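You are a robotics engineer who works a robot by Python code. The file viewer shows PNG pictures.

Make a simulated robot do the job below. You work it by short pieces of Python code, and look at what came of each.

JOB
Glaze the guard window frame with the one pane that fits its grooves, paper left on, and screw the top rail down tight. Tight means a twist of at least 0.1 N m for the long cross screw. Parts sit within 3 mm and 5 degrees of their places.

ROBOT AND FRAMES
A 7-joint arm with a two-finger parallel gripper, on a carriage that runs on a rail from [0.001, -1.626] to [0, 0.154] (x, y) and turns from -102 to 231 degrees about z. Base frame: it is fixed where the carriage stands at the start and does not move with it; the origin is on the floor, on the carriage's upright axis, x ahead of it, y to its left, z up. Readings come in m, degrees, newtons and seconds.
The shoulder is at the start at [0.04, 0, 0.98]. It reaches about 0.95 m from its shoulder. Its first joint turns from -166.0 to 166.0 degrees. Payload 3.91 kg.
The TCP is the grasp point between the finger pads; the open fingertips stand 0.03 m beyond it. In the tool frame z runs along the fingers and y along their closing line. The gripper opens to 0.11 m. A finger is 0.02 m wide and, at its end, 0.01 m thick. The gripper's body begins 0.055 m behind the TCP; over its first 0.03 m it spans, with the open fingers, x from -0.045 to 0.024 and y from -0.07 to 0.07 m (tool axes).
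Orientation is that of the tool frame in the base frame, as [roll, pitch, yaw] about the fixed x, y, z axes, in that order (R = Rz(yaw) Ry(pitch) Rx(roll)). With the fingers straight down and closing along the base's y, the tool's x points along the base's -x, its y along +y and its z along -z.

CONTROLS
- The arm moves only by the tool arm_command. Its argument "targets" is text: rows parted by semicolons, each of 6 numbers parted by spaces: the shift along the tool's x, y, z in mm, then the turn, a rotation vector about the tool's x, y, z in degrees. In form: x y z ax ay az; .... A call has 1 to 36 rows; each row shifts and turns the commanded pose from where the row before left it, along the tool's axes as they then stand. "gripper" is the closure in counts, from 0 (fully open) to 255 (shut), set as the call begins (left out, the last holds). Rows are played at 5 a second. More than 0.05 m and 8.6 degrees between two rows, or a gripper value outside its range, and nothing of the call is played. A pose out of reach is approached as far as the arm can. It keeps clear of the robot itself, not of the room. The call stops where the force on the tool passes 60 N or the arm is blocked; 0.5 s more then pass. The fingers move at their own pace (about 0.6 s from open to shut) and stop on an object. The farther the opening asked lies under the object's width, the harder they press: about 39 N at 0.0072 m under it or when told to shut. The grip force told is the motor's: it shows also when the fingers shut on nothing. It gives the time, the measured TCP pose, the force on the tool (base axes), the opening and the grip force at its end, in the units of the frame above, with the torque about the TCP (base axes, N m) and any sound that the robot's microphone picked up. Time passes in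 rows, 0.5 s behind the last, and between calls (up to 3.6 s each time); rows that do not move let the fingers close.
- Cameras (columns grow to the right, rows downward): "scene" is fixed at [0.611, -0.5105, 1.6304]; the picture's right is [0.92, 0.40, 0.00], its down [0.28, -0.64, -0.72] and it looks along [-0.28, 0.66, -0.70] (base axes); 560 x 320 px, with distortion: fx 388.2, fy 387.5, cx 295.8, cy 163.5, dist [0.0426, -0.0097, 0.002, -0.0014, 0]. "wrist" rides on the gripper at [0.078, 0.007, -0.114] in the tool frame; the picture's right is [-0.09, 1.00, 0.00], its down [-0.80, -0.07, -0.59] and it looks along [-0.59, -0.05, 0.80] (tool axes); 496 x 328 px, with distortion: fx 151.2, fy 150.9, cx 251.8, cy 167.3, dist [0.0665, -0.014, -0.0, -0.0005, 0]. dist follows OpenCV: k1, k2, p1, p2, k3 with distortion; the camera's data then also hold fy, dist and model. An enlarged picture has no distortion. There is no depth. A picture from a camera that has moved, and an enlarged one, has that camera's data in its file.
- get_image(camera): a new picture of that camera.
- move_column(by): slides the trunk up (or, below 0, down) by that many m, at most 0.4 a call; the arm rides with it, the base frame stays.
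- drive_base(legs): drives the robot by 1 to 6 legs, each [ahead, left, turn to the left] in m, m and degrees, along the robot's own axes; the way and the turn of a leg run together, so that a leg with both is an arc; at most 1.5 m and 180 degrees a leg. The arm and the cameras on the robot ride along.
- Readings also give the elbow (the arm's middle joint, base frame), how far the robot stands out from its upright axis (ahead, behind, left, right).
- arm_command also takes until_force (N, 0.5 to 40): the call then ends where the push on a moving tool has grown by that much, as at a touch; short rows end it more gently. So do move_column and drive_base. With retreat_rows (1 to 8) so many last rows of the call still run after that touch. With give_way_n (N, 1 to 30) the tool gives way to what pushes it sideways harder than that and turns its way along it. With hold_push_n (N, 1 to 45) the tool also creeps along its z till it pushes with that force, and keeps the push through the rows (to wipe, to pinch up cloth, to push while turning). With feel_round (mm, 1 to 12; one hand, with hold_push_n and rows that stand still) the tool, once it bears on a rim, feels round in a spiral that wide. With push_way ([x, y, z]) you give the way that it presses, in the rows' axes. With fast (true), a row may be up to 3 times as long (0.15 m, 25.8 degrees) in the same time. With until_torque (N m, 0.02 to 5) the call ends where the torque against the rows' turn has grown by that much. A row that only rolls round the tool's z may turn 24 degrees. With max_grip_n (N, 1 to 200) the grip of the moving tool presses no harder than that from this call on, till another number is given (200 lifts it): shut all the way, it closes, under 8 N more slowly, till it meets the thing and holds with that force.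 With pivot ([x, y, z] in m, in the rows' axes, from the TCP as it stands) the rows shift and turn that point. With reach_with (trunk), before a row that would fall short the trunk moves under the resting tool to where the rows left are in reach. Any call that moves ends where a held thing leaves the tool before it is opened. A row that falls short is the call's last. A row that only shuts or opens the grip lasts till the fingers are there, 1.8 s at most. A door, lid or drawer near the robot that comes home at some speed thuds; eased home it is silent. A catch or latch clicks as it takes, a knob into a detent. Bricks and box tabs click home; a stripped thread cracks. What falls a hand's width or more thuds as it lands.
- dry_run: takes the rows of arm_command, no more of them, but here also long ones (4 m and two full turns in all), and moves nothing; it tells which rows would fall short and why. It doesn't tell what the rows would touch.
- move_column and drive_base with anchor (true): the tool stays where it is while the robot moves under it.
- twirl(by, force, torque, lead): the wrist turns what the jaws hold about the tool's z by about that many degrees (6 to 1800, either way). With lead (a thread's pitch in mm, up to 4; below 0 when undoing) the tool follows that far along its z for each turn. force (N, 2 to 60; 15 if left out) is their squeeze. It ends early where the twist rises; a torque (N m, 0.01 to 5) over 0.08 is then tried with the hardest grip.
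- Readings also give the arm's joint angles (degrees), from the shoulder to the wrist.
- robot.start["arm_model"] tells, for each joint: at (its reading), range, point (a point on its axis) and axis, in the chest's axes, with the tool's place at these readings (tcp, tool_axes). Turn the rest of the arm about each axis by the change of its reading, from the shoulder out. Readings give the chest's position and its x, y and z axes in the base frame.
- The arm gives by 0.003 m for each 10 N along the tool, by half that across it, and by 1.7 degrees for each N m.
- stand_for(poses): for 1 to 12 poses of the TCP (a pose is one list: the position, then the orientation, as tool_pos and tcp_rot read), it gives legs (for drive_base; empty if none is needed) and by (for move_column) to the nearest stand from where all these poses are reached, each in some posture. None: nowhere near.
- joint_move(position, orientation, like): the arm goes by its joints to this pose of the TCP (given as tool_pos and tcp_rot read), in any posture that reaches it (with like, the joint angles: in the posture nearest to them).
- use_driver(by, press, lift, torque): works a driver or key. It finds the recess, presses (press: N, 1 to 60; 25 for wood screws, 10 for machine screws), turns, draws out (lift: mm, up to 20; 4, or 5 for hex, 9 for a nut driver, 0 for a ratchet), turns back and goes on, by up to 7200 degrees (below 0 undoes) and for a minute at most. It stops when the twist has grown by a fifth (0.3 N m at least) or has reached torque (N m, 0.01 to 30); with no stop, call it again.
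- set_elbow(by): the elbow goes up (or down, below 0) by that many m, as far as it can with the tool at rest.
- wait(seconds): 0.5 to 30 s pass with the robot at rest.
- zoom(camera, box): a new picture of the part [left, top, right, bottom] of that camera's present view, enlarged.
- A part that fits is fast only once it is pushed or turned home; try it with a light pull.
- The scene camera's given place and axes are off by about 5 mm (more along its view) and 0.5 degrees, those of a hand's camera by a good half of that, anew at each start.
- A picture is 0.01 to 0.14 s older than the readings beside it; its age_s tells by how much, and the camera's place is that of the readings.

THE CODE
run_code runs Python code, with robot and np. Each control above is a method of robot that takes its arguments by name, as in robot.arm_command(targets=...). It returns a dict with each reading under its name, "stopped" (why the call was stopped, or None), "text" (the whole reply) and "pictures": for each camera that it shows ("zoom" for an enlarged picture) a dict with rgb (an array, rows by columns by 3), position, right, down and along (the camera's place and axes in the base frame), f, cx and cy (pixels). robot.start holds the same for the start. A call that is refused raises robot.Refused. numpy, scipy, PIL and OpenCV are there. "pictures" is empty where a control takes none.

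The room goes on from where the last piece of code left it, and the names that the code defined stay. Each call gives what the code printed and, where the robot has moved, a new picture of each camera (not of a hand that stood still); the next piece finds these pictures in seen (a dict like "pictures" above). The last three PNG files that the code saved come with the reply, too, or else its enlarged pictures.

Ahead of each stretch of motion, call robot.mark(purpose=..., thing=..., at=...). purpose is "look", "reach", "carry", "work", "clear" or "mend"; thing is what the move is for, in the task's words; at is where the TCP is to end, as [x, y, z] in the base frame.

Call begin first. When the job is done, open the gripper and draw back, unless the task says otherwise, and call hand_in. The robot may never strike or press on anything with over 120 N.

Request:
begin()

```text
The code runs in /workdir/runs/start0.
time: 0.0
tool_pos: [0.3111, 0.2172, 1.211]
tcp_rot: [180.0, 0.1, 179.9]
ft_force: [1.1, 0.5, 1.0]
ft_torque: [-0.04, 0.01, 0.0]
width: 0.1102
grasp_force: 0.1
joint angles: [-30.4, -7.4, 7.1, 94.7, 0.9, 92.6, 37.5]
elbow: [0.0278, -0.0013, 1.3605]
trunk travel left (down, up): [-0.425, 0.165]
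robot x, y, heading: [0.0001, -0.0027, 0.2]
stands out: [0.366, 0.209, 0.365, 1.836]
chest position: [0.0001, -0.0006, 0.9788]
chest axes: [[1.0, 0.0, 0.0], [0.0, 1.0, 0.0], [0.0, 0.0, 1.0]]
at 0 s; pictures: scene, wrist
```

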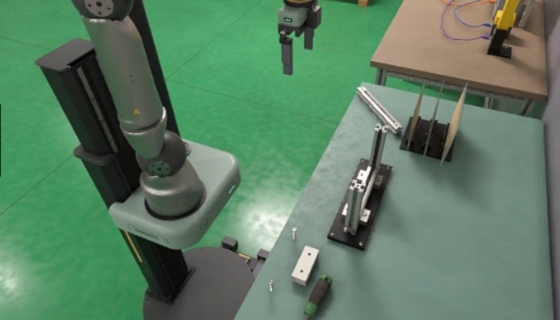

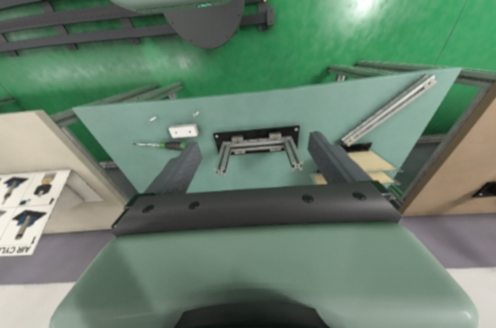

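```python
import json
from PIL import Image
print({k:(v if k!='pictures' else None) for k,v in robot.start.items()})
for k,p in robot.start['pictures'].items():
    print(k,{a:b for a,b in p.items() if a!='rgb'})
def sv(p,name):
    Image.fromarray(np.asarray(p['rgb']).astype('uint8')).save(name)
z1=robot.zoom(camera='scene',box=[340,60,480,180])['pictures']['zoom']
z2=robot.zoom(camera='scene',box=[300,110,440,260])['pictures']['zoom']
z3=robot.zoom(camera='scene',box=[250,210,370,320])['pictures']['zoom']
for z in (z1,z2,z3): print(z['rgb'].shape,{a:b for a,b in z.items() if a!='rgb'})
```

```text
{'stopped': None, 'text': 'time: 0.0\ntool_pos: [0.3111, 0.2172, 1.211]\ntcp_rot: [180.0, 0.1, 179.9]\nft_force: [1.1, 0.5, 1.0]\nft_torque: [-0.04, 0.01, 0.0]\nwidth: 0.1102\ngrasp_force: 0.1\njoint angles: [-30.4, -7.4, 7.1, 94.7, 0.9, 92.6, 37.5]\nelbow: [0.0278, -0.0013, 1.3605]\ntrunk travel left (down, up): [-0.425, 0.165]\nrobot x, y, heading: [0.0001, -0.0027, 0.2]\nstands out: [0.366, 0.209, 0.365, 1.836]\nchest position: [0.0001, -0.0006, 0.9788]\nchest axes: [[1.0, 0.0, 0.0], [0.0, 1.0, 0.0], [0.0, 0.0, 1.0]]', 'time': 0.0, 'tool_pos': [0.3111, 0.2172, 1.211], 'tcp_rot': [180.0, 0.1, 179.9], 'ft_force': [1.1, 0.5, 1.0], 'ft_torque': [-0.04, 0.01, 0.0], 'width': 0.1102, 'grasp_force': 0.1, 'joint angles': [-30.4, -7.4, 7.1, 94.7, 0.9, 92.6, 37.5], 'elbow': [0.0278, -0.0013, 1.3605], 'trunk travel left (down, up)': [-0.425, 0.165], 'robot x, y, heading': [0.0001, -0.0027, 0.2], 'stands out': [0.366, 0.209, 0.365, 1.836], 'chest position': [0.0001, -0.0006, 0.9788], 'chest axes': [[1.0, 0.0, 0.0], [0.0, 1.0, 0.0], [0.0, 0.0, 1.0]], 'pictures': None, 'arm_model': {'at': [-30.42, -7.36, 7.13, 94.68, 0.92, 92.63, 37.54], 'range': [[-164.0, 164.0], [-84.0, 118.0], [-147.0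, 147.0], [2.0, 147.0], [-164.0, 164.0], [-115.0, 115.0], [-172.0, 172.0]], 'point': [[0.04, 0.0, -0.16], [0.04, 0.0, 0.0], [0.0274, -0.0074, 0.1131], [0.0277, -0.0018, 0.3817], [0.1172, 0.0678, 0.4247], [0.3111, 0.2168, 0.4359], [0.3111, 0.2168, 0.3659]], 'axis': [[0.0, 0.0, -1.0], [-0.5064, 0.8623, 0.0], [-0.1105, -0.0649, 0.9918], [-0.6087, 0.7933, -0.0159], [0.7921, 0.6087, 0.0457], [-0.6093, 0.7929, 0.0001], [-0.0002, 0.0, -1.0]], 'slides': [False, False, False, False, False, False, False], 'tcp': [0.3111, 0.2168, 0.2309], 'tool_axes': [[-1.0, 0.0, 0.0002], [0.0, 1.0, 0.0], [-0.0002, 0.0, -1.0]]}}
scene {'position': array([ 0.611 , -0.5105,  1.6304]), 'right': array([0.9183, 0.396 , 0.    ]), 'down': array([ 0.2763, -0.6407, -0.7164]), 'along': array([-0.2837,  0.6578, -0.6977]), 'f': 388.2, 'cx': 295.8, 'cy': 163.5, 'fy': 387.5, 'dist': array([ 0.0426, -0.0097,  0.002 , -0.0014,  0.    ]), 'model': 'radial', 'age_s': 0.113}
wrist {'position': array([0.2327, 0.2227, 1.3244]), 'right': array([8.800e-02, 9.961e-01, 4.000e-04]), 'down': array([ 0.8016, -0.071 ,  0.5937]), 'along': array([ 0.5914, -0.0519, -0.8047]), 'f': 151.2, 'cx': 251.8, 'cy': 167.3, 'fy': 150.9, 'dist': array([ 0.0665, -0.014 , -0.    , -0.0005,  0.    ]), 'model': 'radial', 'age_s': 0.021}
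(318, 560, 3) {'position': array([ 0.611 , -0.5105,  1.6304]), 'right': array([0.9183, 0.396 , 0.    ]), 'down': array([ 0.2763, -0.6407, -0.7164]), 'along': array([-0.2837,  0.6578, -0.6977]), 'f': 1029.4, 'cx': -21.2, 'cy': 274.3, 'age_s': 0.113}
(318, 560, 3) {'position': array([ 0.611 , -0.5105,  1.6304]), 'right': array([0.9183, 0.396 , 0.    ]), 'down': array([ 0.2763, -0.6407, -0.7164]), 'along': array([-0.2837,  0.6578, -0.6977]), 'f': 824.2, 'cx': 123.0, 'cy': 113.6, 'age_s': 0.113}
(318, 560, 3) {'position': array([ 0.611 , -0.5105,  1.6304]), 'right': array([0.9183, 0.396 , 0.    ]), 'down': array([ 0.2763, -0.6407, -0.7164]), 'along': array([-0.2837,  0.6578, -0.6977]), 'f': 1134.1, 'cx': 238.5, 'cy': -135.8, 'age_s': 0.113}
at 0 s; pictures: 002_zoom.png, 003_zoom.png, 004_zoom.png
```

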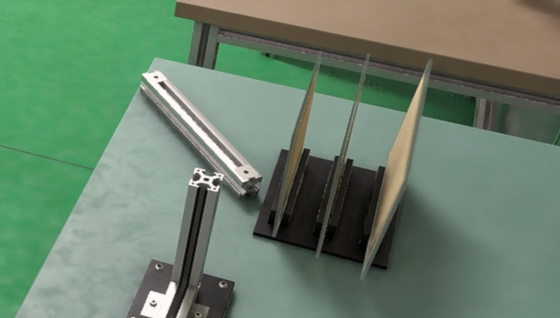

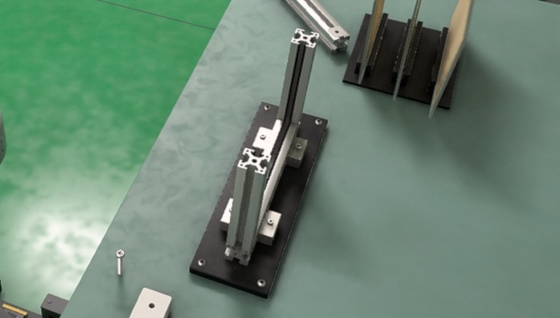

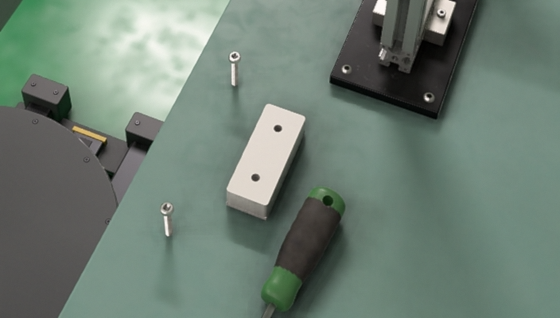

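```python
def zoom(cam,box): return robot.zoom(camera=cam,box=box)['pictures']['zoom']
z4=zoom('scene',[255,220,348,300])
z5=zoom('wrist',[125,95,225,160])
z6=zoom('wrist',[205,115,315,188])
```

```text
at 0 s; pictures: 005_zoom.png, 006_zoom.png, 007_zoom.png
```

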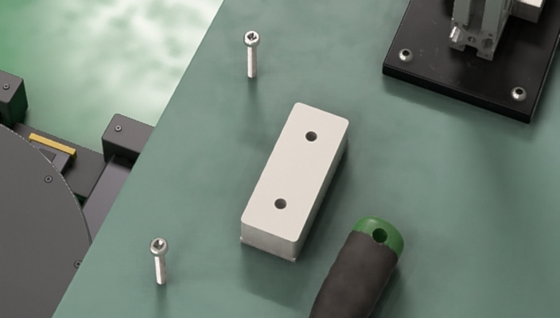

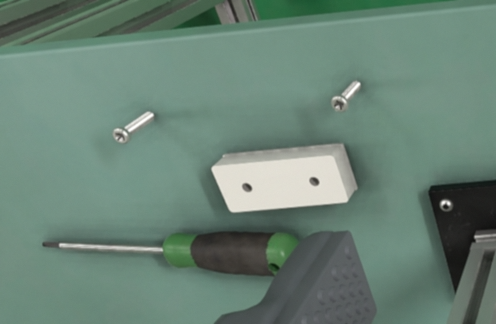

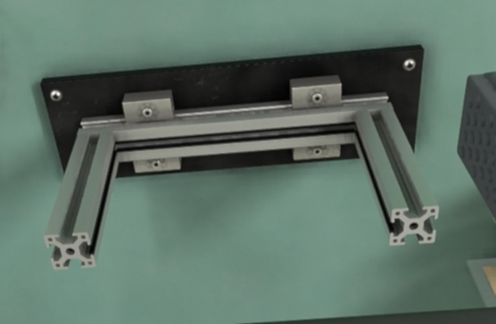

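```python
z7=zoom('wrist',[300,65,450,200])
z8=zoom('scene',[348,80,441,140])
z9=zoom('scene',[392,75,485,170])
```

```text
at 0 s; pictures: 008_zoom.png, 009_zoom.png, 010_zoom.png
```

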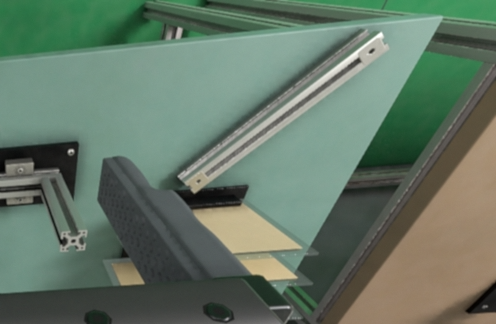

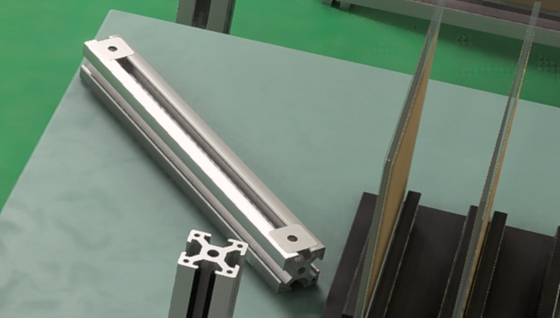

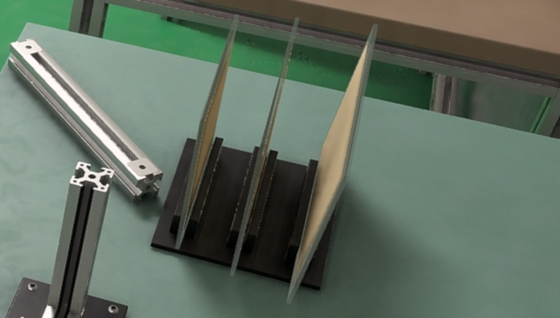

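```python
import cv2
from scipy.spatial.transform import Rotation as Rot
np.set_printoptions(precision=4,suppress=True,linewidth=150)
def ray(p,u,v):
    f=p['f']; fy=p.get('fy',f)
    if 'dist' in p and p['dist'] is not None:
        K=np.array([[f,0,p['cx']],[0,fy,p['cy']],[0,0,1.]])
        x,y=cv2.undistortPoints(np.array([[[u,v]]],float),K,np.array(p['dist'],float))[0,0]
    else:
        x=(u-p['cx'])/f; y=(v-p['cy'])/fy
    d=np.array(p['right'])*x+np.array(p['down'])*y+np.array(p['along'])
    return np.array(p['position'],float),d/np.linalg.norm(d)
def tri(*obs):
    A=np.zeros((3,3));b=np.zeros(3);rs=[]
    for p,u,v in obs:
        o,d=ray(p,u,v);M=np.eye(3)-np.outer(d,d);A+=M;b+=M@o;rs.append((o,M))
    X=np.linalg.solve(A,b)
    return X,np.array([np.linalg.norm(M@(X-o)) for o,M in rs])*1000
def onz(p,u,v,z):
    o,d=ray(p,u,v);return o+d*(z-o[2])/d[2]
def proj(p,X):
    X=np.atleast_2d(X)-p['position']
    c=np.stack([X@p['right'],X@p['down'],X@p['along']],1)
    x=c[:,0]/c[:,2];y=c[:,1]/c[:,2]
    if 'dist' in p:
        k1,k2,p1,p2,k3=p['dist'];r2=x*x+y*y;s=1+k1*r2+k2*r2**2+k3*r2**3
        x,y=x*s+2*p1*x*y+p2*(r2+2*x*x),y*s+p1*(r2+2*y*y)+2*p2*x*y
    return np.stack([p['f']*x+p['cx'],p.get('fy',p['f'])*y+p['cy']],1)
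print('screwA head',tri((z4,251.5,38),(z5,338.5,103)))
print('screwA foot',tri((z4,252,77),(z5,357,85)))
print('screwB head',tri((z4,158.5,246),(z5,120,135)))
print('screwB foot',tri((z4,160.5,283),(z5,151,115)))
print('blk hole1',tri((z4,311.5,136),(z5,314.5,181)))
print('blk hole2',tri((z4,280,203.5),(z5,247,187.5)))
print('post near',tri((z2,255,160),(z6,70,251)))
print('post far',tri((z2,305,37),(z6,413,226)))
print('plate bolt',tri((z2,201,262),(z6,56,95)),tri((z2,264,107),(z6,409,64)))
print('rail hole1',tri((z8,113,48),(z7,372,51)))
print('rail hole2',tri((z8,292,238),(z7,199,181)))
print('handle hole',tri((z4,380,235),(z5,274,268)))
```

```text
screwA head (array([0.3758, 0.0256, 0.8279]), array([0.2323, 0.2323]))
screwA foot (array([0.3764, 0.0255, 0.7863]), array([0.1211, 0.1211]))
screwB head (array([ 0.3841, -0.1259,  0.827 ]), array([0.4901, 0.4901]))
screwB foot (array([ 0.3843, -0.1264,  0.7855]), array([0.0526, 0.0526]))
blk hole1 (array([ 0.4333, -0.0153,  0.8108]), array([0.2466, 0.2466]))
blk hole2 (array([ 0.4336, -0.0651,  0.8109]), array([0.0333, 0.0333]))
post near (array([0.5022, 0.1038, 0.9684]), array([0.3529, 0.3529]))
post far (array([0.4995, 0.33  , 0.971 ]), array([0.2729, 0.2729]))
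plate bolt (array([0.4636, 0.0712, 0.8012]), array([0.077, 0.077])) (array([0.4585, 0.3613, 0.8063]), array([1.5256, 1.5256]))
rail hole1 (array([0.3546, 0.7087, 0.8254]), array([0.4013, 0.4013]))
rail hole2 (array([0.5165, 0.5532, 0.8217]), array([0.3942, 0.3942]))
handle hole (array([ 0.4955, -0.0651,  0.8184]), array([0.1188, 0.1188]))
at 0 s; pictures: none, as the robot has not moved
```

```python
def zc(cam,u,v,s=6):
    W,H=(560,320) if cam=='scene' else (496,328)
    w=W/s/2;h=H/s/2
    u=min(max(u,w),W-w);v=min(max(v,h),H-h)
    return zoom(cam,[u-w,v-h,u+w,v+h])
def up(p,box,k=3,name=None):
    im=Image.fromarray(np.asarray(p['rgb']).astype('uint8')).crop(box)
    im=im.resize((im.width*k,im.height*k),Image.BICUBIC)
    if name: im.save(name)
    return im
a1=zc('scene',305,245);a2=zc('scene',295,292);a3=zc('wrist',165,128)
up(a1,(0,0,560,318),2,'a1.png');up(a2,(0,0,560,318),2,'a2.png');up(a3,(0,0,496,324),2,'a3.png')
for a in (a1,a2,a3):print(a['rgb'].shape,a['f'])
```

```text
(318, 560, 3) 2326.1
(318, 560, 3) 2339.8
(324, 496, 3) 907.7
at 0 s; pictures: a1.png, a2.png, a3.png
```

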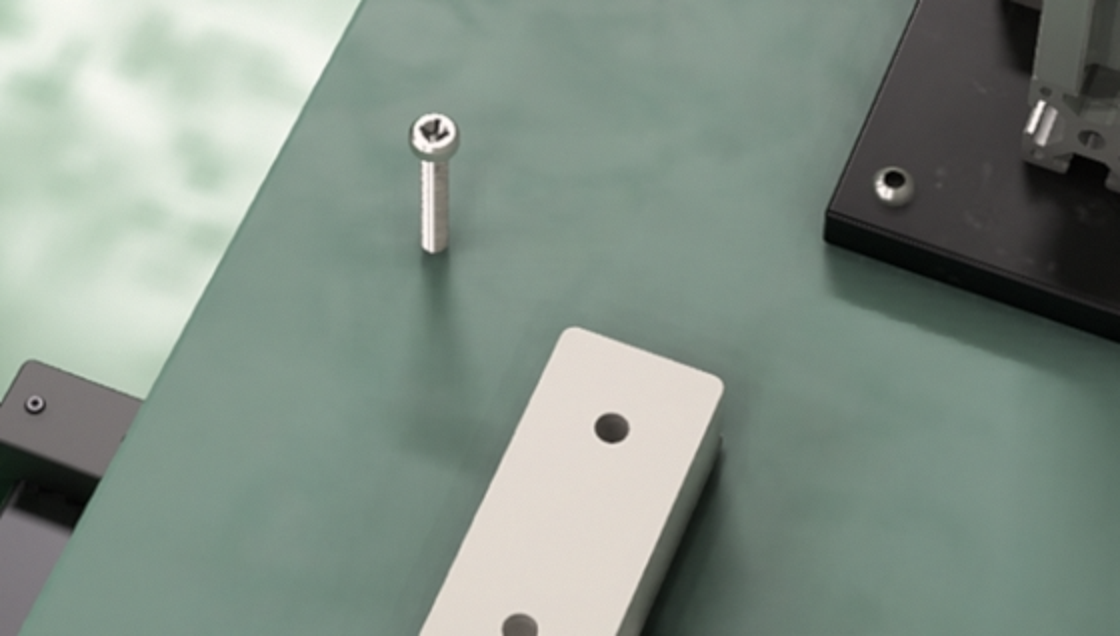

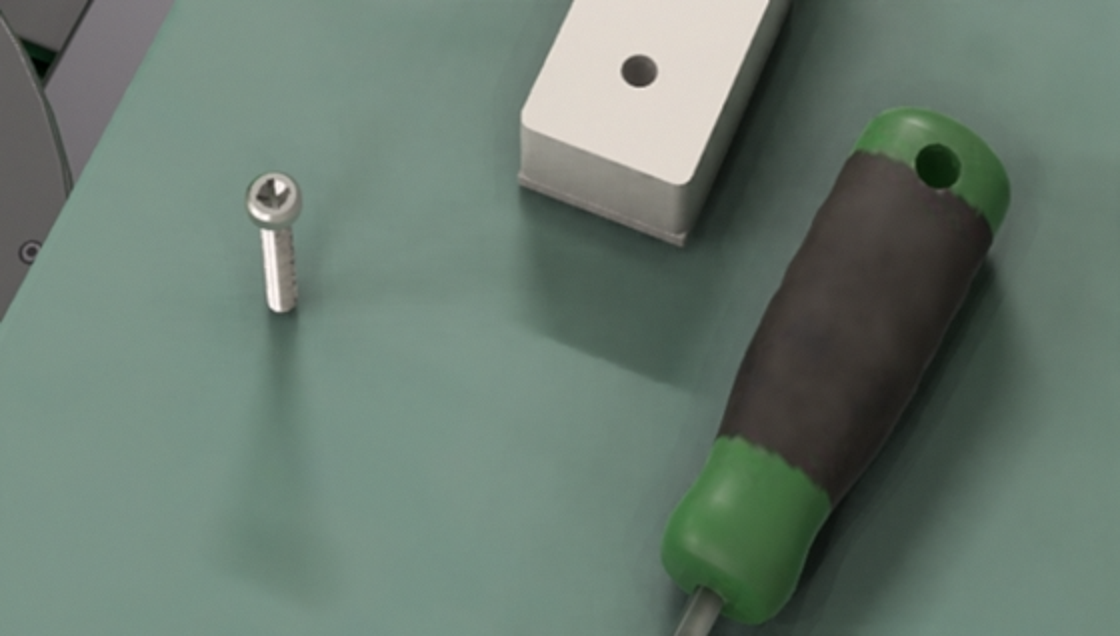

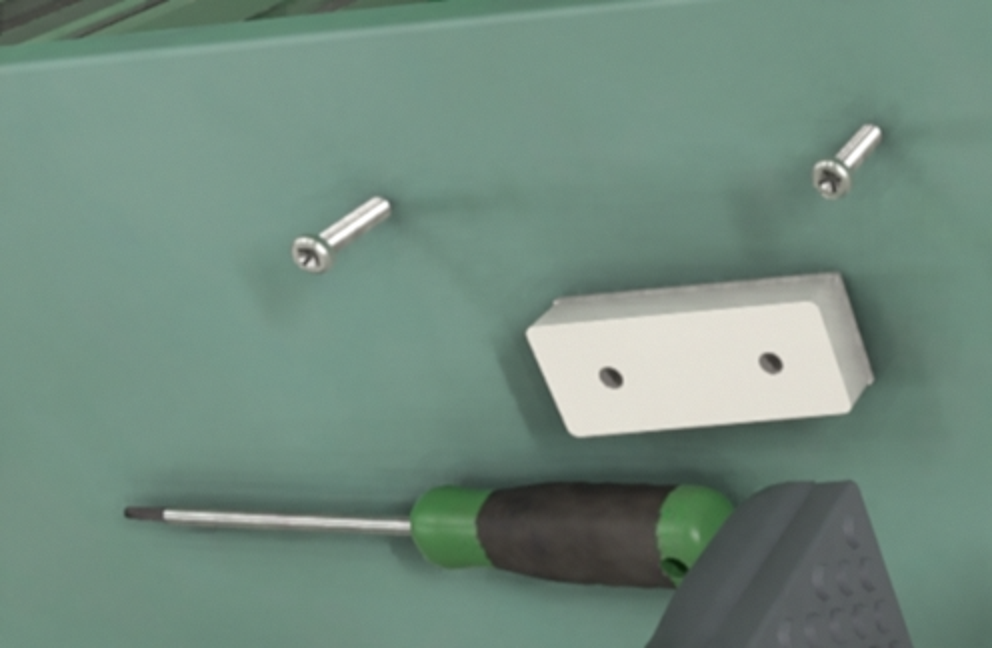

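```python
b1=zc('scene',440,102);b2=zc('scene',430,146);b3=zc('wrist',368,170)
up(b1,(0,0,560,318),2,'a1.png');up(b2,(0,0,560,318),2,'a2.png');up(b3,(0,0,496,324),2,'a3.png')
```

```text
at 0 s; pictures: a1.png, a2.png, a3.png
```

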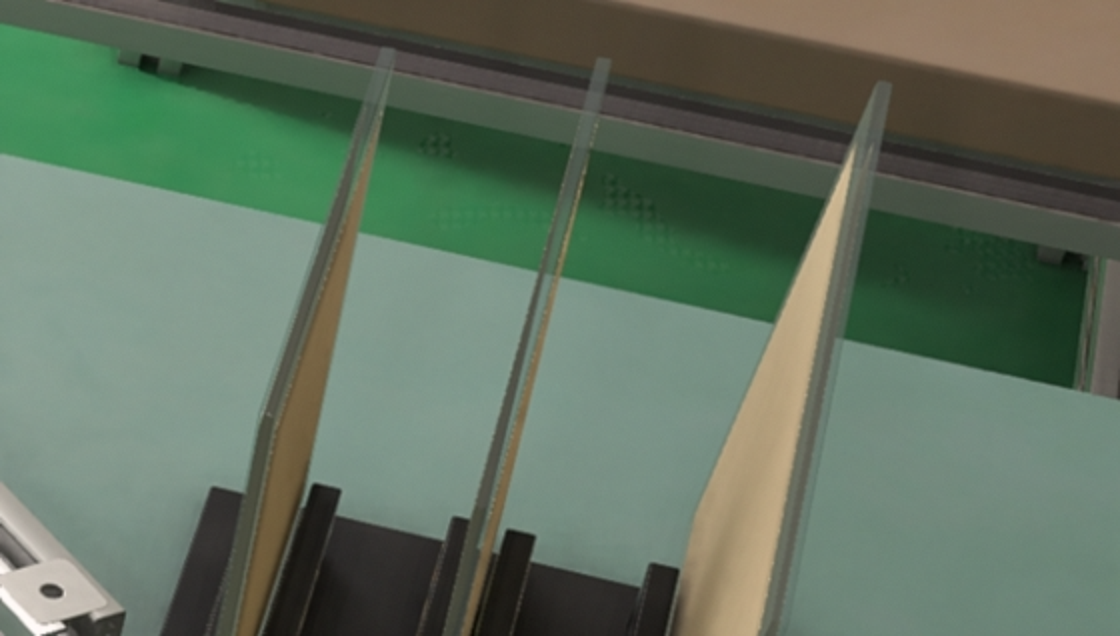

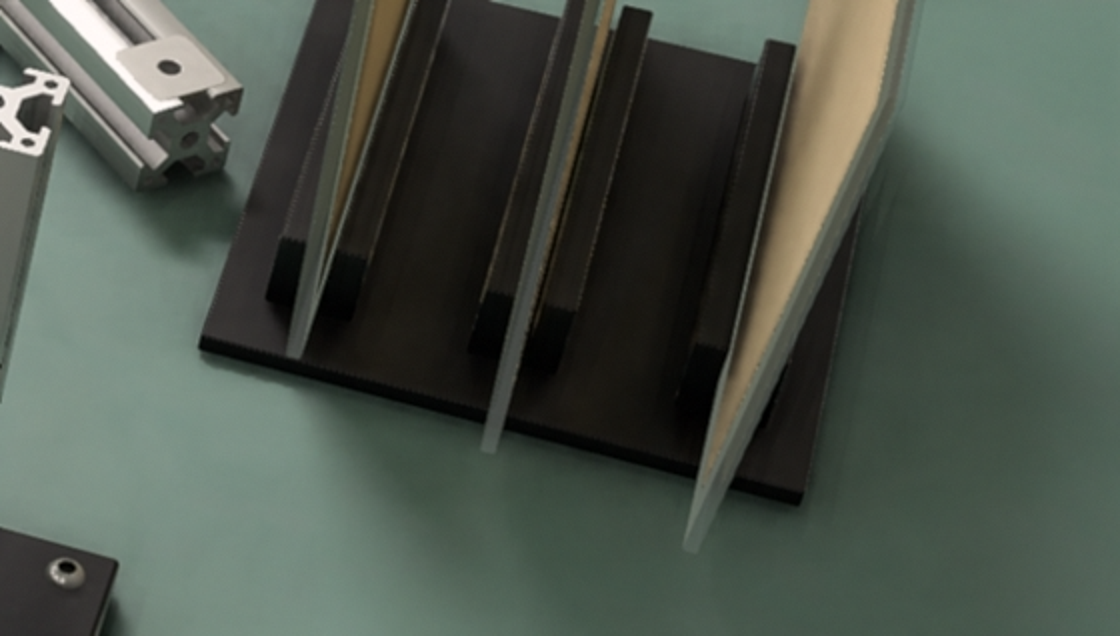

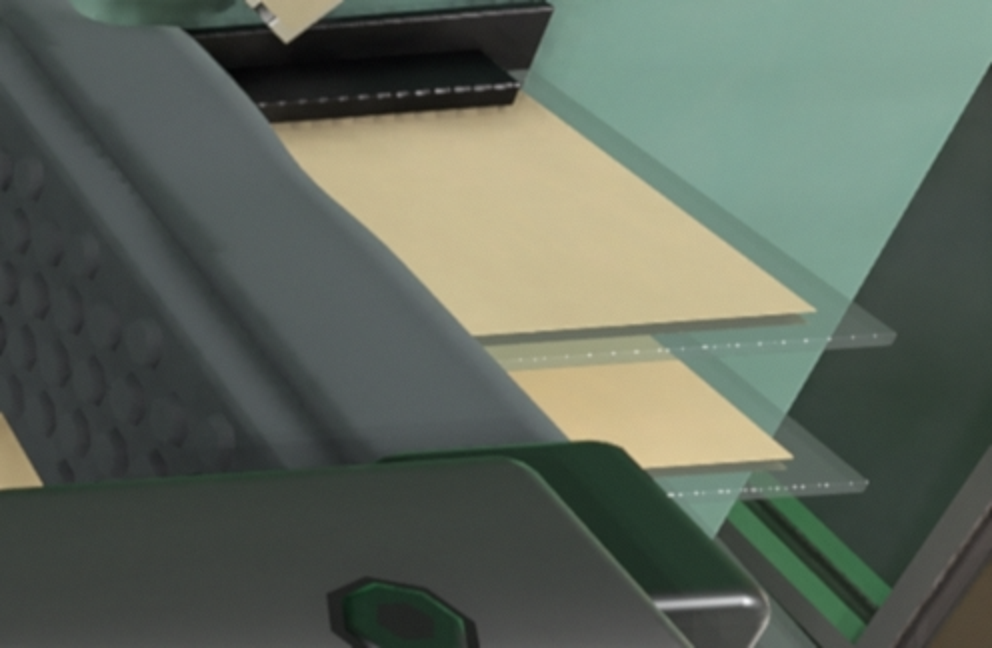

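```python
c1=zc('scene',378,145);c2=zc('scene',360,200);c3=zc('wrist',260,155,5)
up(c1,(0,0,560,318),2,'a1.png');up(c2,(0,0,560,318),2,'a2.png');up(c3,(0,0,496,324),2,'a3.png')
```

```text
at 0 s; pictures: a1.png, a2.png, a3.png
```

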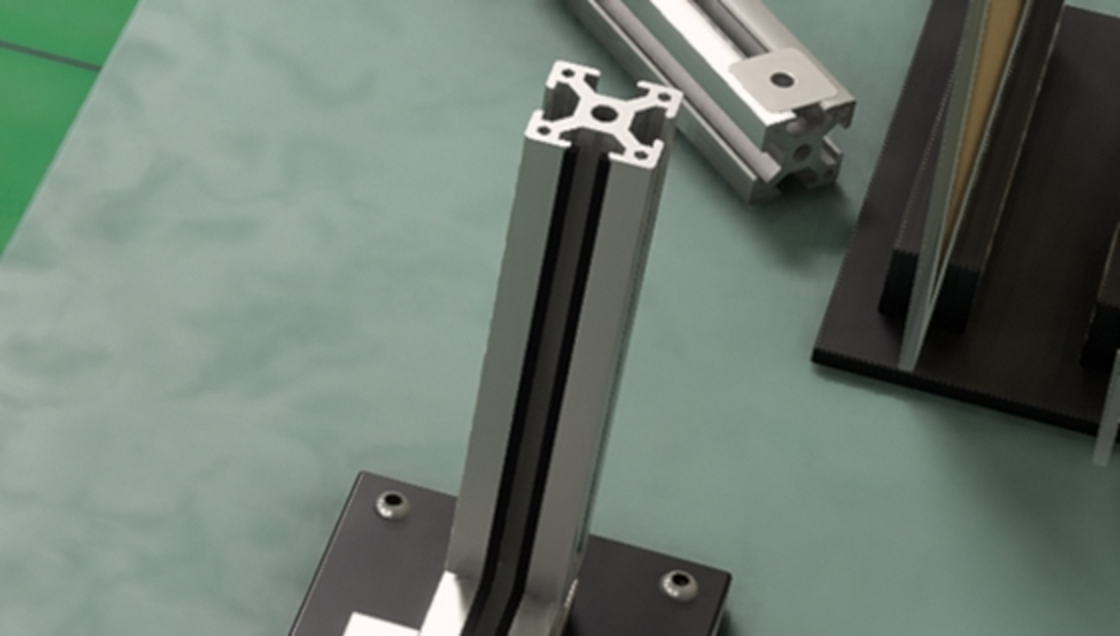

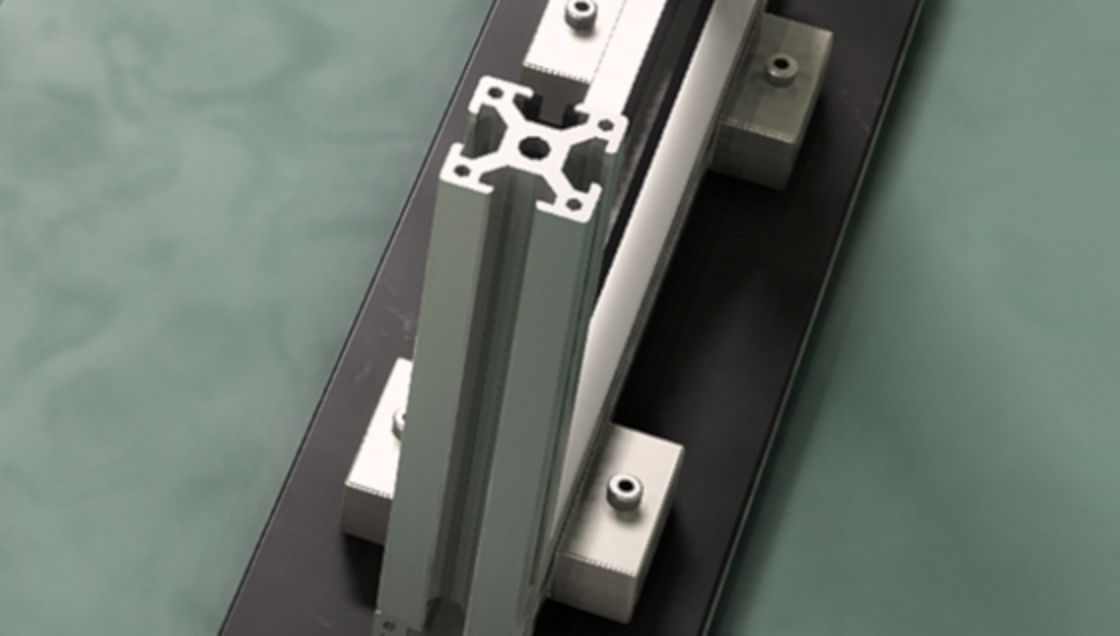

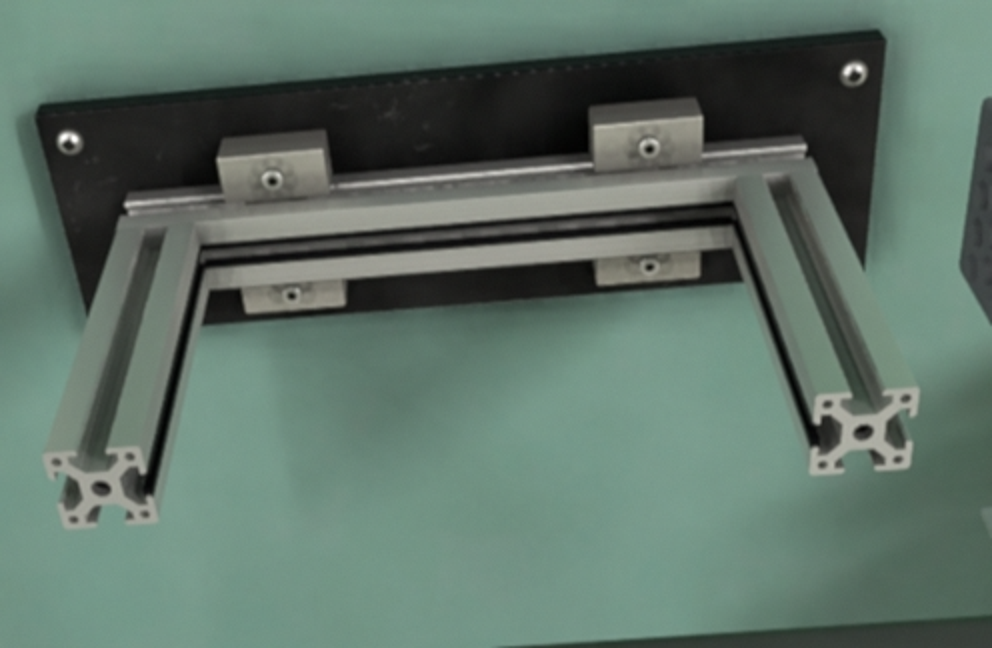

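```python
b4=zc('wrist',330,178)
up(b4,(0,0,496,324),2,'a1.png')
print('p1 far top',tri((b1,387/2,49/2),(b3,895/2,338/2)))
print('p2 far top',tri((b1,603/2,59/2),(b3,867/2,486/2)))
print('rack far-left corner top',tri((b1,212/2,488/2),(b3,552/2,12/2)))
for z in (0.793,0.797):
    print(z,[onz(b2,u/2,v/2,z) for u,v in ((294,357),(488,452),(691,551))])
    print(' rack',[onz(b2,u/2,v/2,z) for u,v in ((201,336),(803,491))],onz(b1,212/2,488/2,z))
print('postN',tri((c2,534/2,148/2),(c3,101/2,488/2)));print('postF',tri((c1,604/2,113/2),(c3,863/2,432/2)))
d1=zc('scene',440,125)
up(d1,(0,0,560,318),2,'a2.png')
```

```text
p1 far top (array([0.5625, 0.65  , 0.951 ]), array([0.666, 0.666]))
p2 far top (array([0.6168, 0.6679, 0.9507]), array([0.9576, 0.9576]))
rack far-left corner top (array([0.5468, 0.6485, 0.7997]), array([0.2951, 0.2951]))
0.793 [array([0.5728, 0.4809, 0.793 ]), array([0.6276, 0.4638, 0.793 ]), array([0.6824, 0.4469, 0.793 ])]
 rack [array([0.5479, 0.4794, 0.793 ]), array([0.7059, 0.4814, 0.793 ])] [0.5464 0.6584 0.793 ]
0.797 [array([0.573 , 0.4761, 0.797 ]), array([0.6275, 0.4592, 0.797 ]), array([0.6821, 0.4423, 0.797 ])]
 rack [array([0.5482, 0.4746, 0.797 ]), array([0.7055, 0.4767, 0.797 ])] [0.5467 0.6528 0.797 ]
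postN (array([0.5022, 0.1034, 0.9679]), array([0.2031, 0.2031]))
postF (array([0.4999, 0.3304, 0.9701]), array([0.0436, 0.0436]))
at 0 s; pictures: a1.png, a2.png
```

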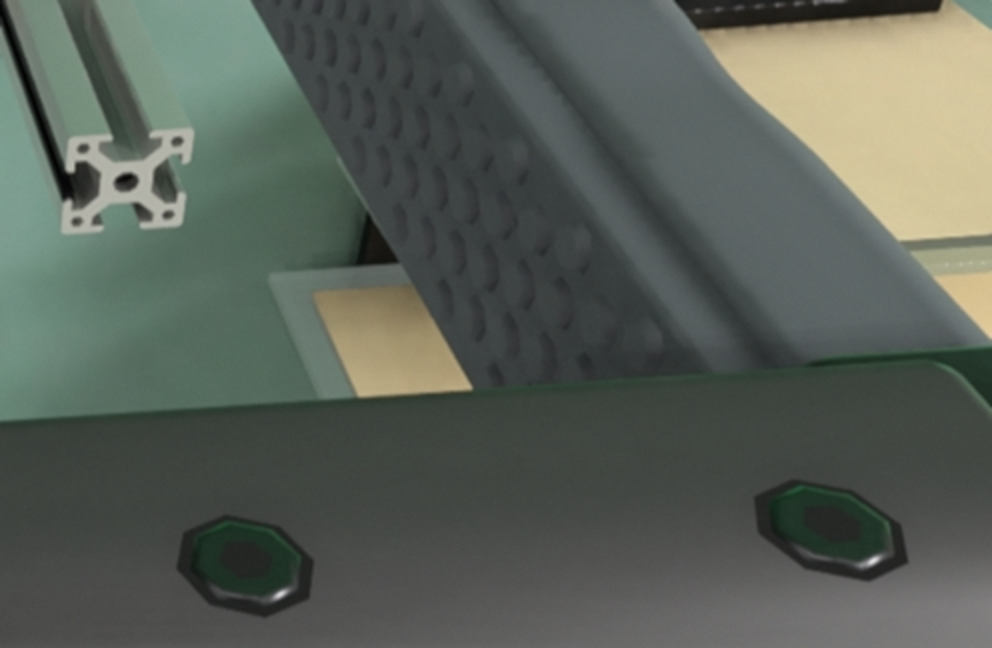

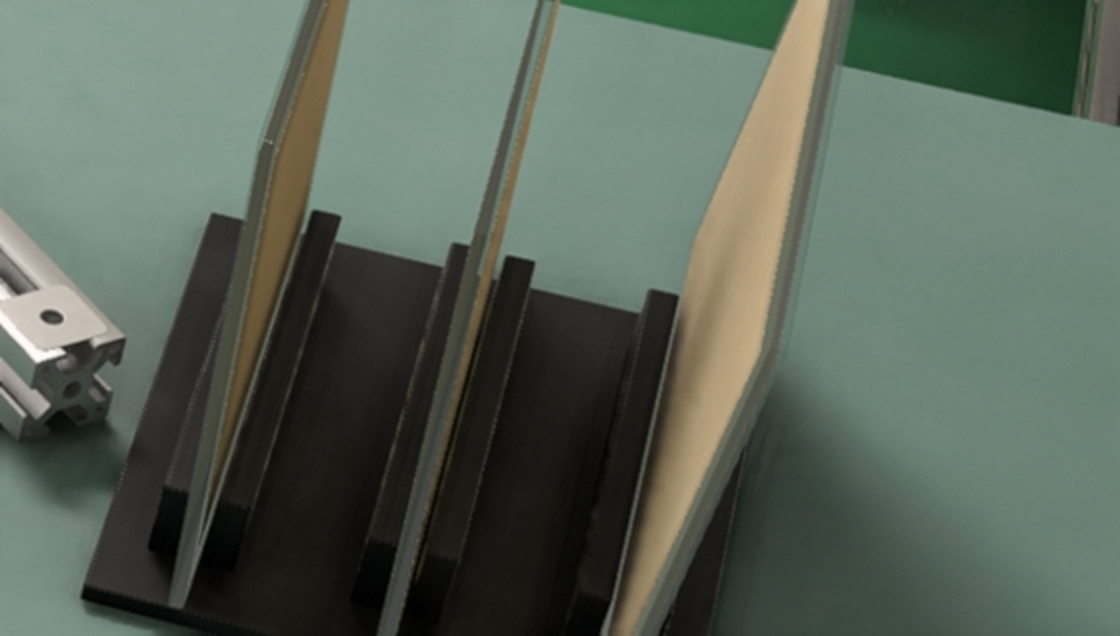

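```python
def Rdown(ang):
    # fingers down, tool x pointing at heading ang (deg) in the base frame
    a=np.radians(ang);x=np.array([np.cos(a),np.sin(a),0]);z=np.array([0,0,-1.]);return np.stack([x,np.cross(z,x),z],1)
def rpy(R): return Rot.from_matrix(R).as_euler('xyz',degrees=True)
def pose(p,R): return [float(v) for v in list(p)+list(rpy(R))]
for a in (90.6,-89.4):
    ps=[pose([0.627,0.563,0.945],Rdown(a)),pose([0.627,0.563,1.0],Rdown(a)),pose([0.627,0.5,1.15],Rdown(a)),pose([0.501,0.217,1.15],Rdown(a)),pose([0.501,0.217,0.97],Rdown(a)),pose([0.435,0.631,0.82],Rdown(a+45.6)),pose([0.376,0.026,0.85],Rdown(180)),pose([0.384,-0.126,0.85],Rdown(180))]
    r=robot.stand_for(poses=ps);print({k:v for k,v in r.items() if k!='pictures'})
for p,(u,v) in ((b1,(267,415)),(d1,(266,143))): print('p1 near top',onz(p,u/2,v/2,0.951))
print('p2 near top',onz(d1,474/2,272/2,0.951),'p3 near top',onz(d1,775/2,372/2,0.951),'p3 far top',onz(b1,884/2,83/2,0.951))
print('p3 near bottom',tri((b2,691/2,551/2),(b4,269/2,274/2)))
# rack ribs (top corners)
for u,v in ((484,291),(510,296),(548,306),(577,311)): print(onz(b2,u/2,v/2,0.822))
```

```text
{'stopped': None, 'text': 'legs: None\nby: None', 'legs': None, 'by': None}
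{'stopped': None, 'text': 'legs: None\nby: None', 'legs': None, 'by': None}
p1 near top [0.565  0.4725 0.951 ]
p1 near top [0.5649 0.4719 0.951 ]
p2 near top [0.6202 0.4401 0.951 ] p3 near top [0.6903 0.4297 0.951 ] p3 far top [0.6879 0.687  0.951 ]
p3 near bottom (array([0.6813, 0.4421, 0.7955]), array([1.4828, 1.4828]))
[0.6149 0.4924 0.822 ]
[0.6215 0.4931 0.822 ]
[0.6314 0.4931 0.822 ]
[0.6388 0.4941 0.822 ]
at 0 s; pictures: scene, wrist
```

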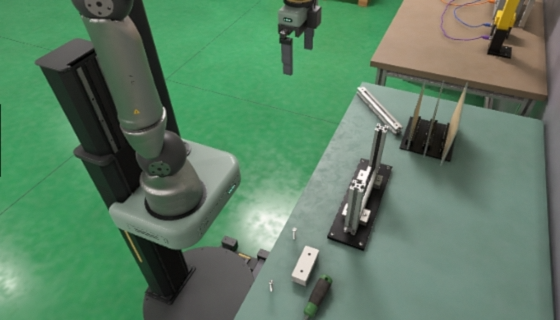

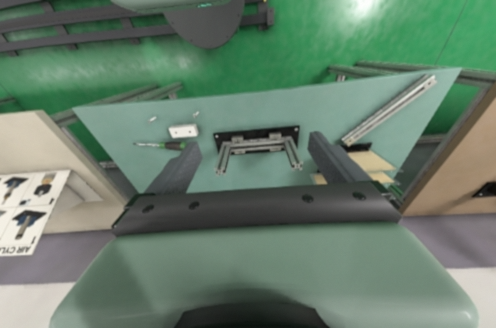

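```python
def sf(ps):
    r=robot.stand_for(poses=ps);return r['legs'],r['by']
a=90.6
for p,R in (([0.627,0.563,0.945],Rdown(a)),([0.627,0.563,1.0],Rdown(a)),([0.627,0.5,1.15],Rdown(a)),([0.501,0.217,1.15],Rdown(a)),([0.501,0.217,0.97],Rdown(a)),([0.435,0.631,0.82],Rdown(a+45.6)),([0.376,0.026,0.85],Rdown(180)),([0.384,-0.126,0.85],Rdown(180))):
    print(p,sf([pose(p,R)]))
AM=robot.start['arm_model']
q0=np.array(AM['at']);PT=np.array(AM['point']);AX=np.array(AM['axis']);AX/=np.linalg.norm(AX,axis=1)[:,None]
RNG=np.array(AM['range'])
def fk(q,chest=(0,0,0.98),hd=0):
    R=np.eye(3);t=np.zeros(3);pts=[]
    for i in range(7):
        pts.append(R@PT[i]+t)
        Ri=Rot.from_rotvec(AX[i]*np.radians(q[i]-q0[i])).as_matrix()
        t=t+R@(PT[i]-Ri@PT[i]);R=R@Ri
    C=Rot.from_euler('z',hd,degrees=True).as_matrix()
    return C@(R@np.array(AM['tcp'])+t)+chest,C@R@np.array(AM['tool_axes']).T,np.array([C@p+chest for p in pts])
for q4 in (2,10,20,30,40):
    q=q0.copy();q[3]=q4;P=fk(q)[2];print(q4,np.linalg.norm(P[5]-P[1]))
print(np.linalg.norm(PT[5]-np.array(AM['tcp'])))
```

```text
[0.627, 0.563, 0.945] (None, None)
[0.627, 0.563, 1.0] (None, None)
[0.627, 0.5, 1.15] (None, None)
[0.501, 0.217, 1.15] ([], 0.1)
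[0.501, 0.217, 0.97] ([], 0.0)
[0.435, 0.631, 0.82] ([[-0.0001, 0.1589, 0.0]], 0.0)
[0.376, 0.026, 0.85] ([], 0.0)
[0.384, -0.126, 0.85] ([], 0.0)
2 0.7412539344172248
10 0.7438173411510804
20 0.7419294990059649
30 0.7343992208563623
40 0.7212839446119474
0.20500000000000002
at 0 s; pictures: scene, wrist
```

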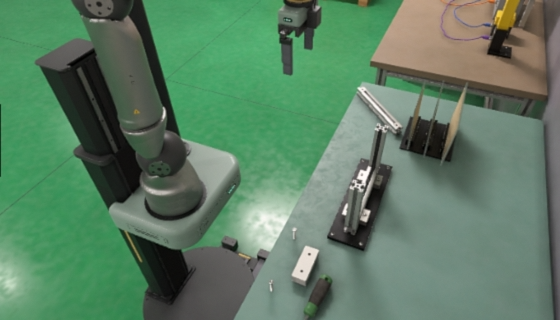

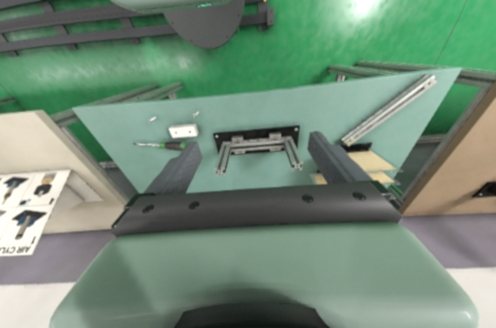

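```python
def Rp(a,t,yaw=0.6):
    # tool for the pane: heading a, leaned by t deg within the pane's plane (wrist toward -y)
    ax=np.array([np.cos(np.radians(yaw)),np.sin(np.radians(yaw)),0])
    return Rot.from_rotvec(ax*np.radians(t)).as_matrix()@Rdown(a)
for a in (90.6,-89.4):
  for t in (10,15,20,25,30):
    R=Rp(a,t)
    print(a,t,R[:,2],sf([pose([0.627,0.563,0.945],R)]),sf([pose([0.627,0.563,0.945],R),pose([0.627,0.563,0.99],R),pose([0.627,0.48,1.14],R),pose([0.501,0.217,1.15],R),pose([0.501,0.217,0.97],R)]))
```

```text
90.6 10 [-0.0018  0.1736 -0.9848] ([[-0.0001, 0.1589, 0.0]], 0.1) ([[-0.0001, 0.1589, 0.0]], 0.1)
90.6 15 [-0.0027  0.2588 -0.9659] ([[-0.0001, 0.1589, 0.0]], 0.1) ([[-0.0001, 0.1589, 0.0]], 0.1)
90.6 20 [-0.0036  0.342  -0.9397] ([[-0.0001, 0.1589, 0.0]], 0.1) ([[-0.0001, 0.1589, 0.0]], 0.1)
90.6 25 [-0.0044  0.4226 -0.9063] ([[-0.0001, 0.1589, 0.0]], 0.1) ([[-0.0001, 0.1589, 0.0]], 0.1)
90.6 30 [-0.0052  0.5    -0.866 ] ([[-0.0001, 0.1589, 0.0]], 0.1) ([[-0.0001, 0.1589, 0.0]], 0.1)
-89.4 10 [-0.0018  0.1736 -0.9848] ([[-0.0001, 0.1589, 0.0]], 0.1) ([[-0.0001, 0.1589, 0.0]], 0.1)
-89.4 15 [-0.0027  0.2588 -0.9659] ([[-0.0001, 0.1589, 0.0]], 0.1) ([[-0.0001, 0.1589, 0.0]], 0.1)
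-89.4 20 [-0.0036  0.342  -0.9397] ([[-0.0001, 0.1589, 0.0]], 0.1) ([[-0.0001, 0.1589, 0.0]], 0.1)
-89.4 25 [-0.0044  0.4226 -0.9063] ([[-0.0001, 0.1589, 0.0]], 0.1) ([[-0.0001, 0.1589, 0.0]], 0.1)
-89.4 30 [-0.0052  0.5    -0.866 ] ([[-0.0001, 0.1589, 0.0]], 0.1) ([[-0.0001, 0.1589, 0.0]], 0.1)
at 0 s; pictures: scene, wrist
```

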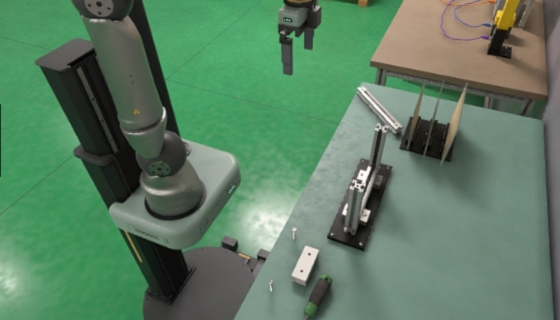

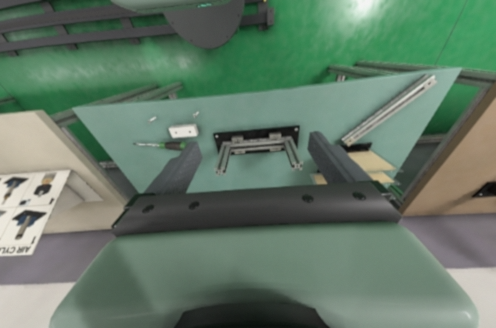

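```python
from PIL import ImageDraw
from scipy import ndimage as ndi
LM={'pN':[0.5022,0.1034,0.968],'pF':[0.4999,0.3304,0.970],'k1':[0.4333,-0.0153,0.8108],'k2':[0.4336,-0.0651,0.8109],
    'r1':[0.3546,0.7087,0.8254],'r2':[0.5165,0.5532,0.8217],'bA':[0.4636,0.0712,0.802],'bB':[0.460,0.3613,0.804]}
LM['bC']=list(onz(c1,680/2,580/2,0.803));LM['bD']=list(onz(z4,520,91,0.802))
LM['cA']=list(tri((c2,581/2,9/2),(c3,648/2,147/2))[0]);LM['cB']=list(tri((c2,781/2,65/2),(c3,649/2,267/2))[0]);LM['cC']=list(tri((c2,625/2,487/2),(c3,291/2,295/2))[0])
LM['cD']=list(onz(c3,272/2,180/2,LM['cC'][2]))
for k,v in LM.items():print(k,np.array(v))
RAD={'p':0.003,'k':0.0035,'r':0.0033,'b':0.002,'c':0.002}
def snap(cam,names,base=None):
    base=base or robot.get_image(camera=cam)['pictures'][cam]
    W,H=(560,320) if cam=='scene' else (496,328);out={}
    for n in names:
        X=np.array(LM[n])
        if (X-base['position'])@base['along']<0.03: continue
        u,v=proj(base,X)[0]
        if 3<u<W-3 and 3<v<H-3: out[n]=zc(cam,u,v)
    return out
def patch(p,X,half=0.012,N=120,R=np.eye(3)):
    # orthophoto of the horizontal plane through X: columns along +y, rows along +x
    g=(np.arange(N)-(N-1)/2)*2*half/N
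    yy,xx=np.meshgrid(g,g)
    P=np.array(X)+xx.reshape(-1,1)*R[:,0]+yy.reshape(-1,1)*R[:,1]
    uv=proj(p,P).astype('float32').reshape(N,N,2)
    return cv2.remap(np.asarray(p['rgb']).astype('uint8'),uv[...,0],uv[...,1],cv2.INTER_CUBIC),g
def findhole(p,X,r,search=0.007):
    N=150;half=0.015
    im,g=patch(p,X,half,N);G=im.astype(float).mean(2);s=2*half/N
    gy,gx=np.gradient(ndi.gaussian_filter(G,1.0))
    best=(-1e9,);th=np.linspace(0,2*np.pi,48,endpoint=False)
    def score(ci,cj,rr):
        I=ci[...,None]+rr*np.cos(th);J=cj[...,None]+rr*np.sin(th)
        d=ndi.map_coordinates(gy,[I,J],order=1)*np.cos(th)+ndi.map_coordinates(gx,[I,J],order=1)*np.sin(th)
        return (np.sign(d)*np.sqrt(np.abs(d))).mean(-1)
    c=(N-1)/2;o=np.arange(-search/s,search/s+1,1.0);ci,cj=np.meshgrid(c+o,c+o,indexing='ij')
    for rr in r/s*np.array([0.8,0.9,1,1.1,1.2]):
        S=score(ci,cj,rr);k=np.unravel_index(S.argmax(),S.shape)
        if S[k]>best[0]:best=(S[k],ci[k],cj[k],rr)
    o=np.arange(-1.5,1.51,0.15);ci,cj=np.meshgrid(best[1]+o,best[2]+o,indexing='ij');r0=best[3]
    for rr in r0+np.arange(-1,1.1,0.25):
        S=score(ci,cj,rr);k=np.unravel_index(S.argmax(),S.shape)
        if S[k]>best[0]:best=(S[k],ci[k],cj[k],rr)
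    P=np.array(X)+np.array([(best[1]-c)*s,(best[2]-c)*s,0])
    vis=Image.fromarray(im).resize((N*3//2,N*3//2),Image.BICUBIC);d=ImageDraw.Draw(vis);a,b,rr=(best[2]+.5)*1.5,(best[1]+.5)*1.5,best[3]*1.5
    d.ellipse([a-rr,b-rr,a+rr,b+rr],outline=(255,0,0))
    return proj(p,P)[0],best[0],best[3]*s,vis
def sheet(ims,name,cols=5):
    w,h=ims[0].size;rows=(len(ims)+cols-1)//cols;S=Image.new('RGB',(w*cols,h*rows))
    for i,im in enumerate(ims):S.paste(im,(i%cols*w,i//cols*h))
    S.save(name)
def detect(sn,name):
    ims=[];out={}
    for n,p in sn.items():
        uv,sc,r,vis=findhole(p,LM[n],RAD[n[0]]);ImageDraw.Draw(vis).text((3,3),f'{n} {sc:.1f} r{r*1000:.1f}',fill=(255,255,0));ims.append(vis);out[n]=(p,uv[0],uv[1],sc)
    sheet(ims,name);return out
S0=detect(snap('scene',LM),'a1.png');W0=detect(snap('wrist',LM),'a2.png')
state=dict(robot.start)
```

```text
pN [0.5022 0.1034 0.968 ]
pF [0.4999 0.3304 0.97  ]
k1 [ 0.4333 -0.0153  0.8108]
k2 [ 0.4336 -0.0651  0.8109]
r1 [0.3546 0.7087 0.8254]
r2 [0.5165 0.5532 0.8217]
bA [0.4636 0.0712 0.802 ]
bB [0.46   0.3613 0.804 ]
bC [0.5367 0.3662 0.803 ]
bD [0.54   0.0727 0.802 ]
cA [0.4752 0.2863 0.8226]
cB [0.5248 0.2868 0.8231]
cC [0.5259 0.1485 0.8219]
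cD [0.4763 0.1481 0.8219]
at 0 s; pictures: a1.png, a2.png
```

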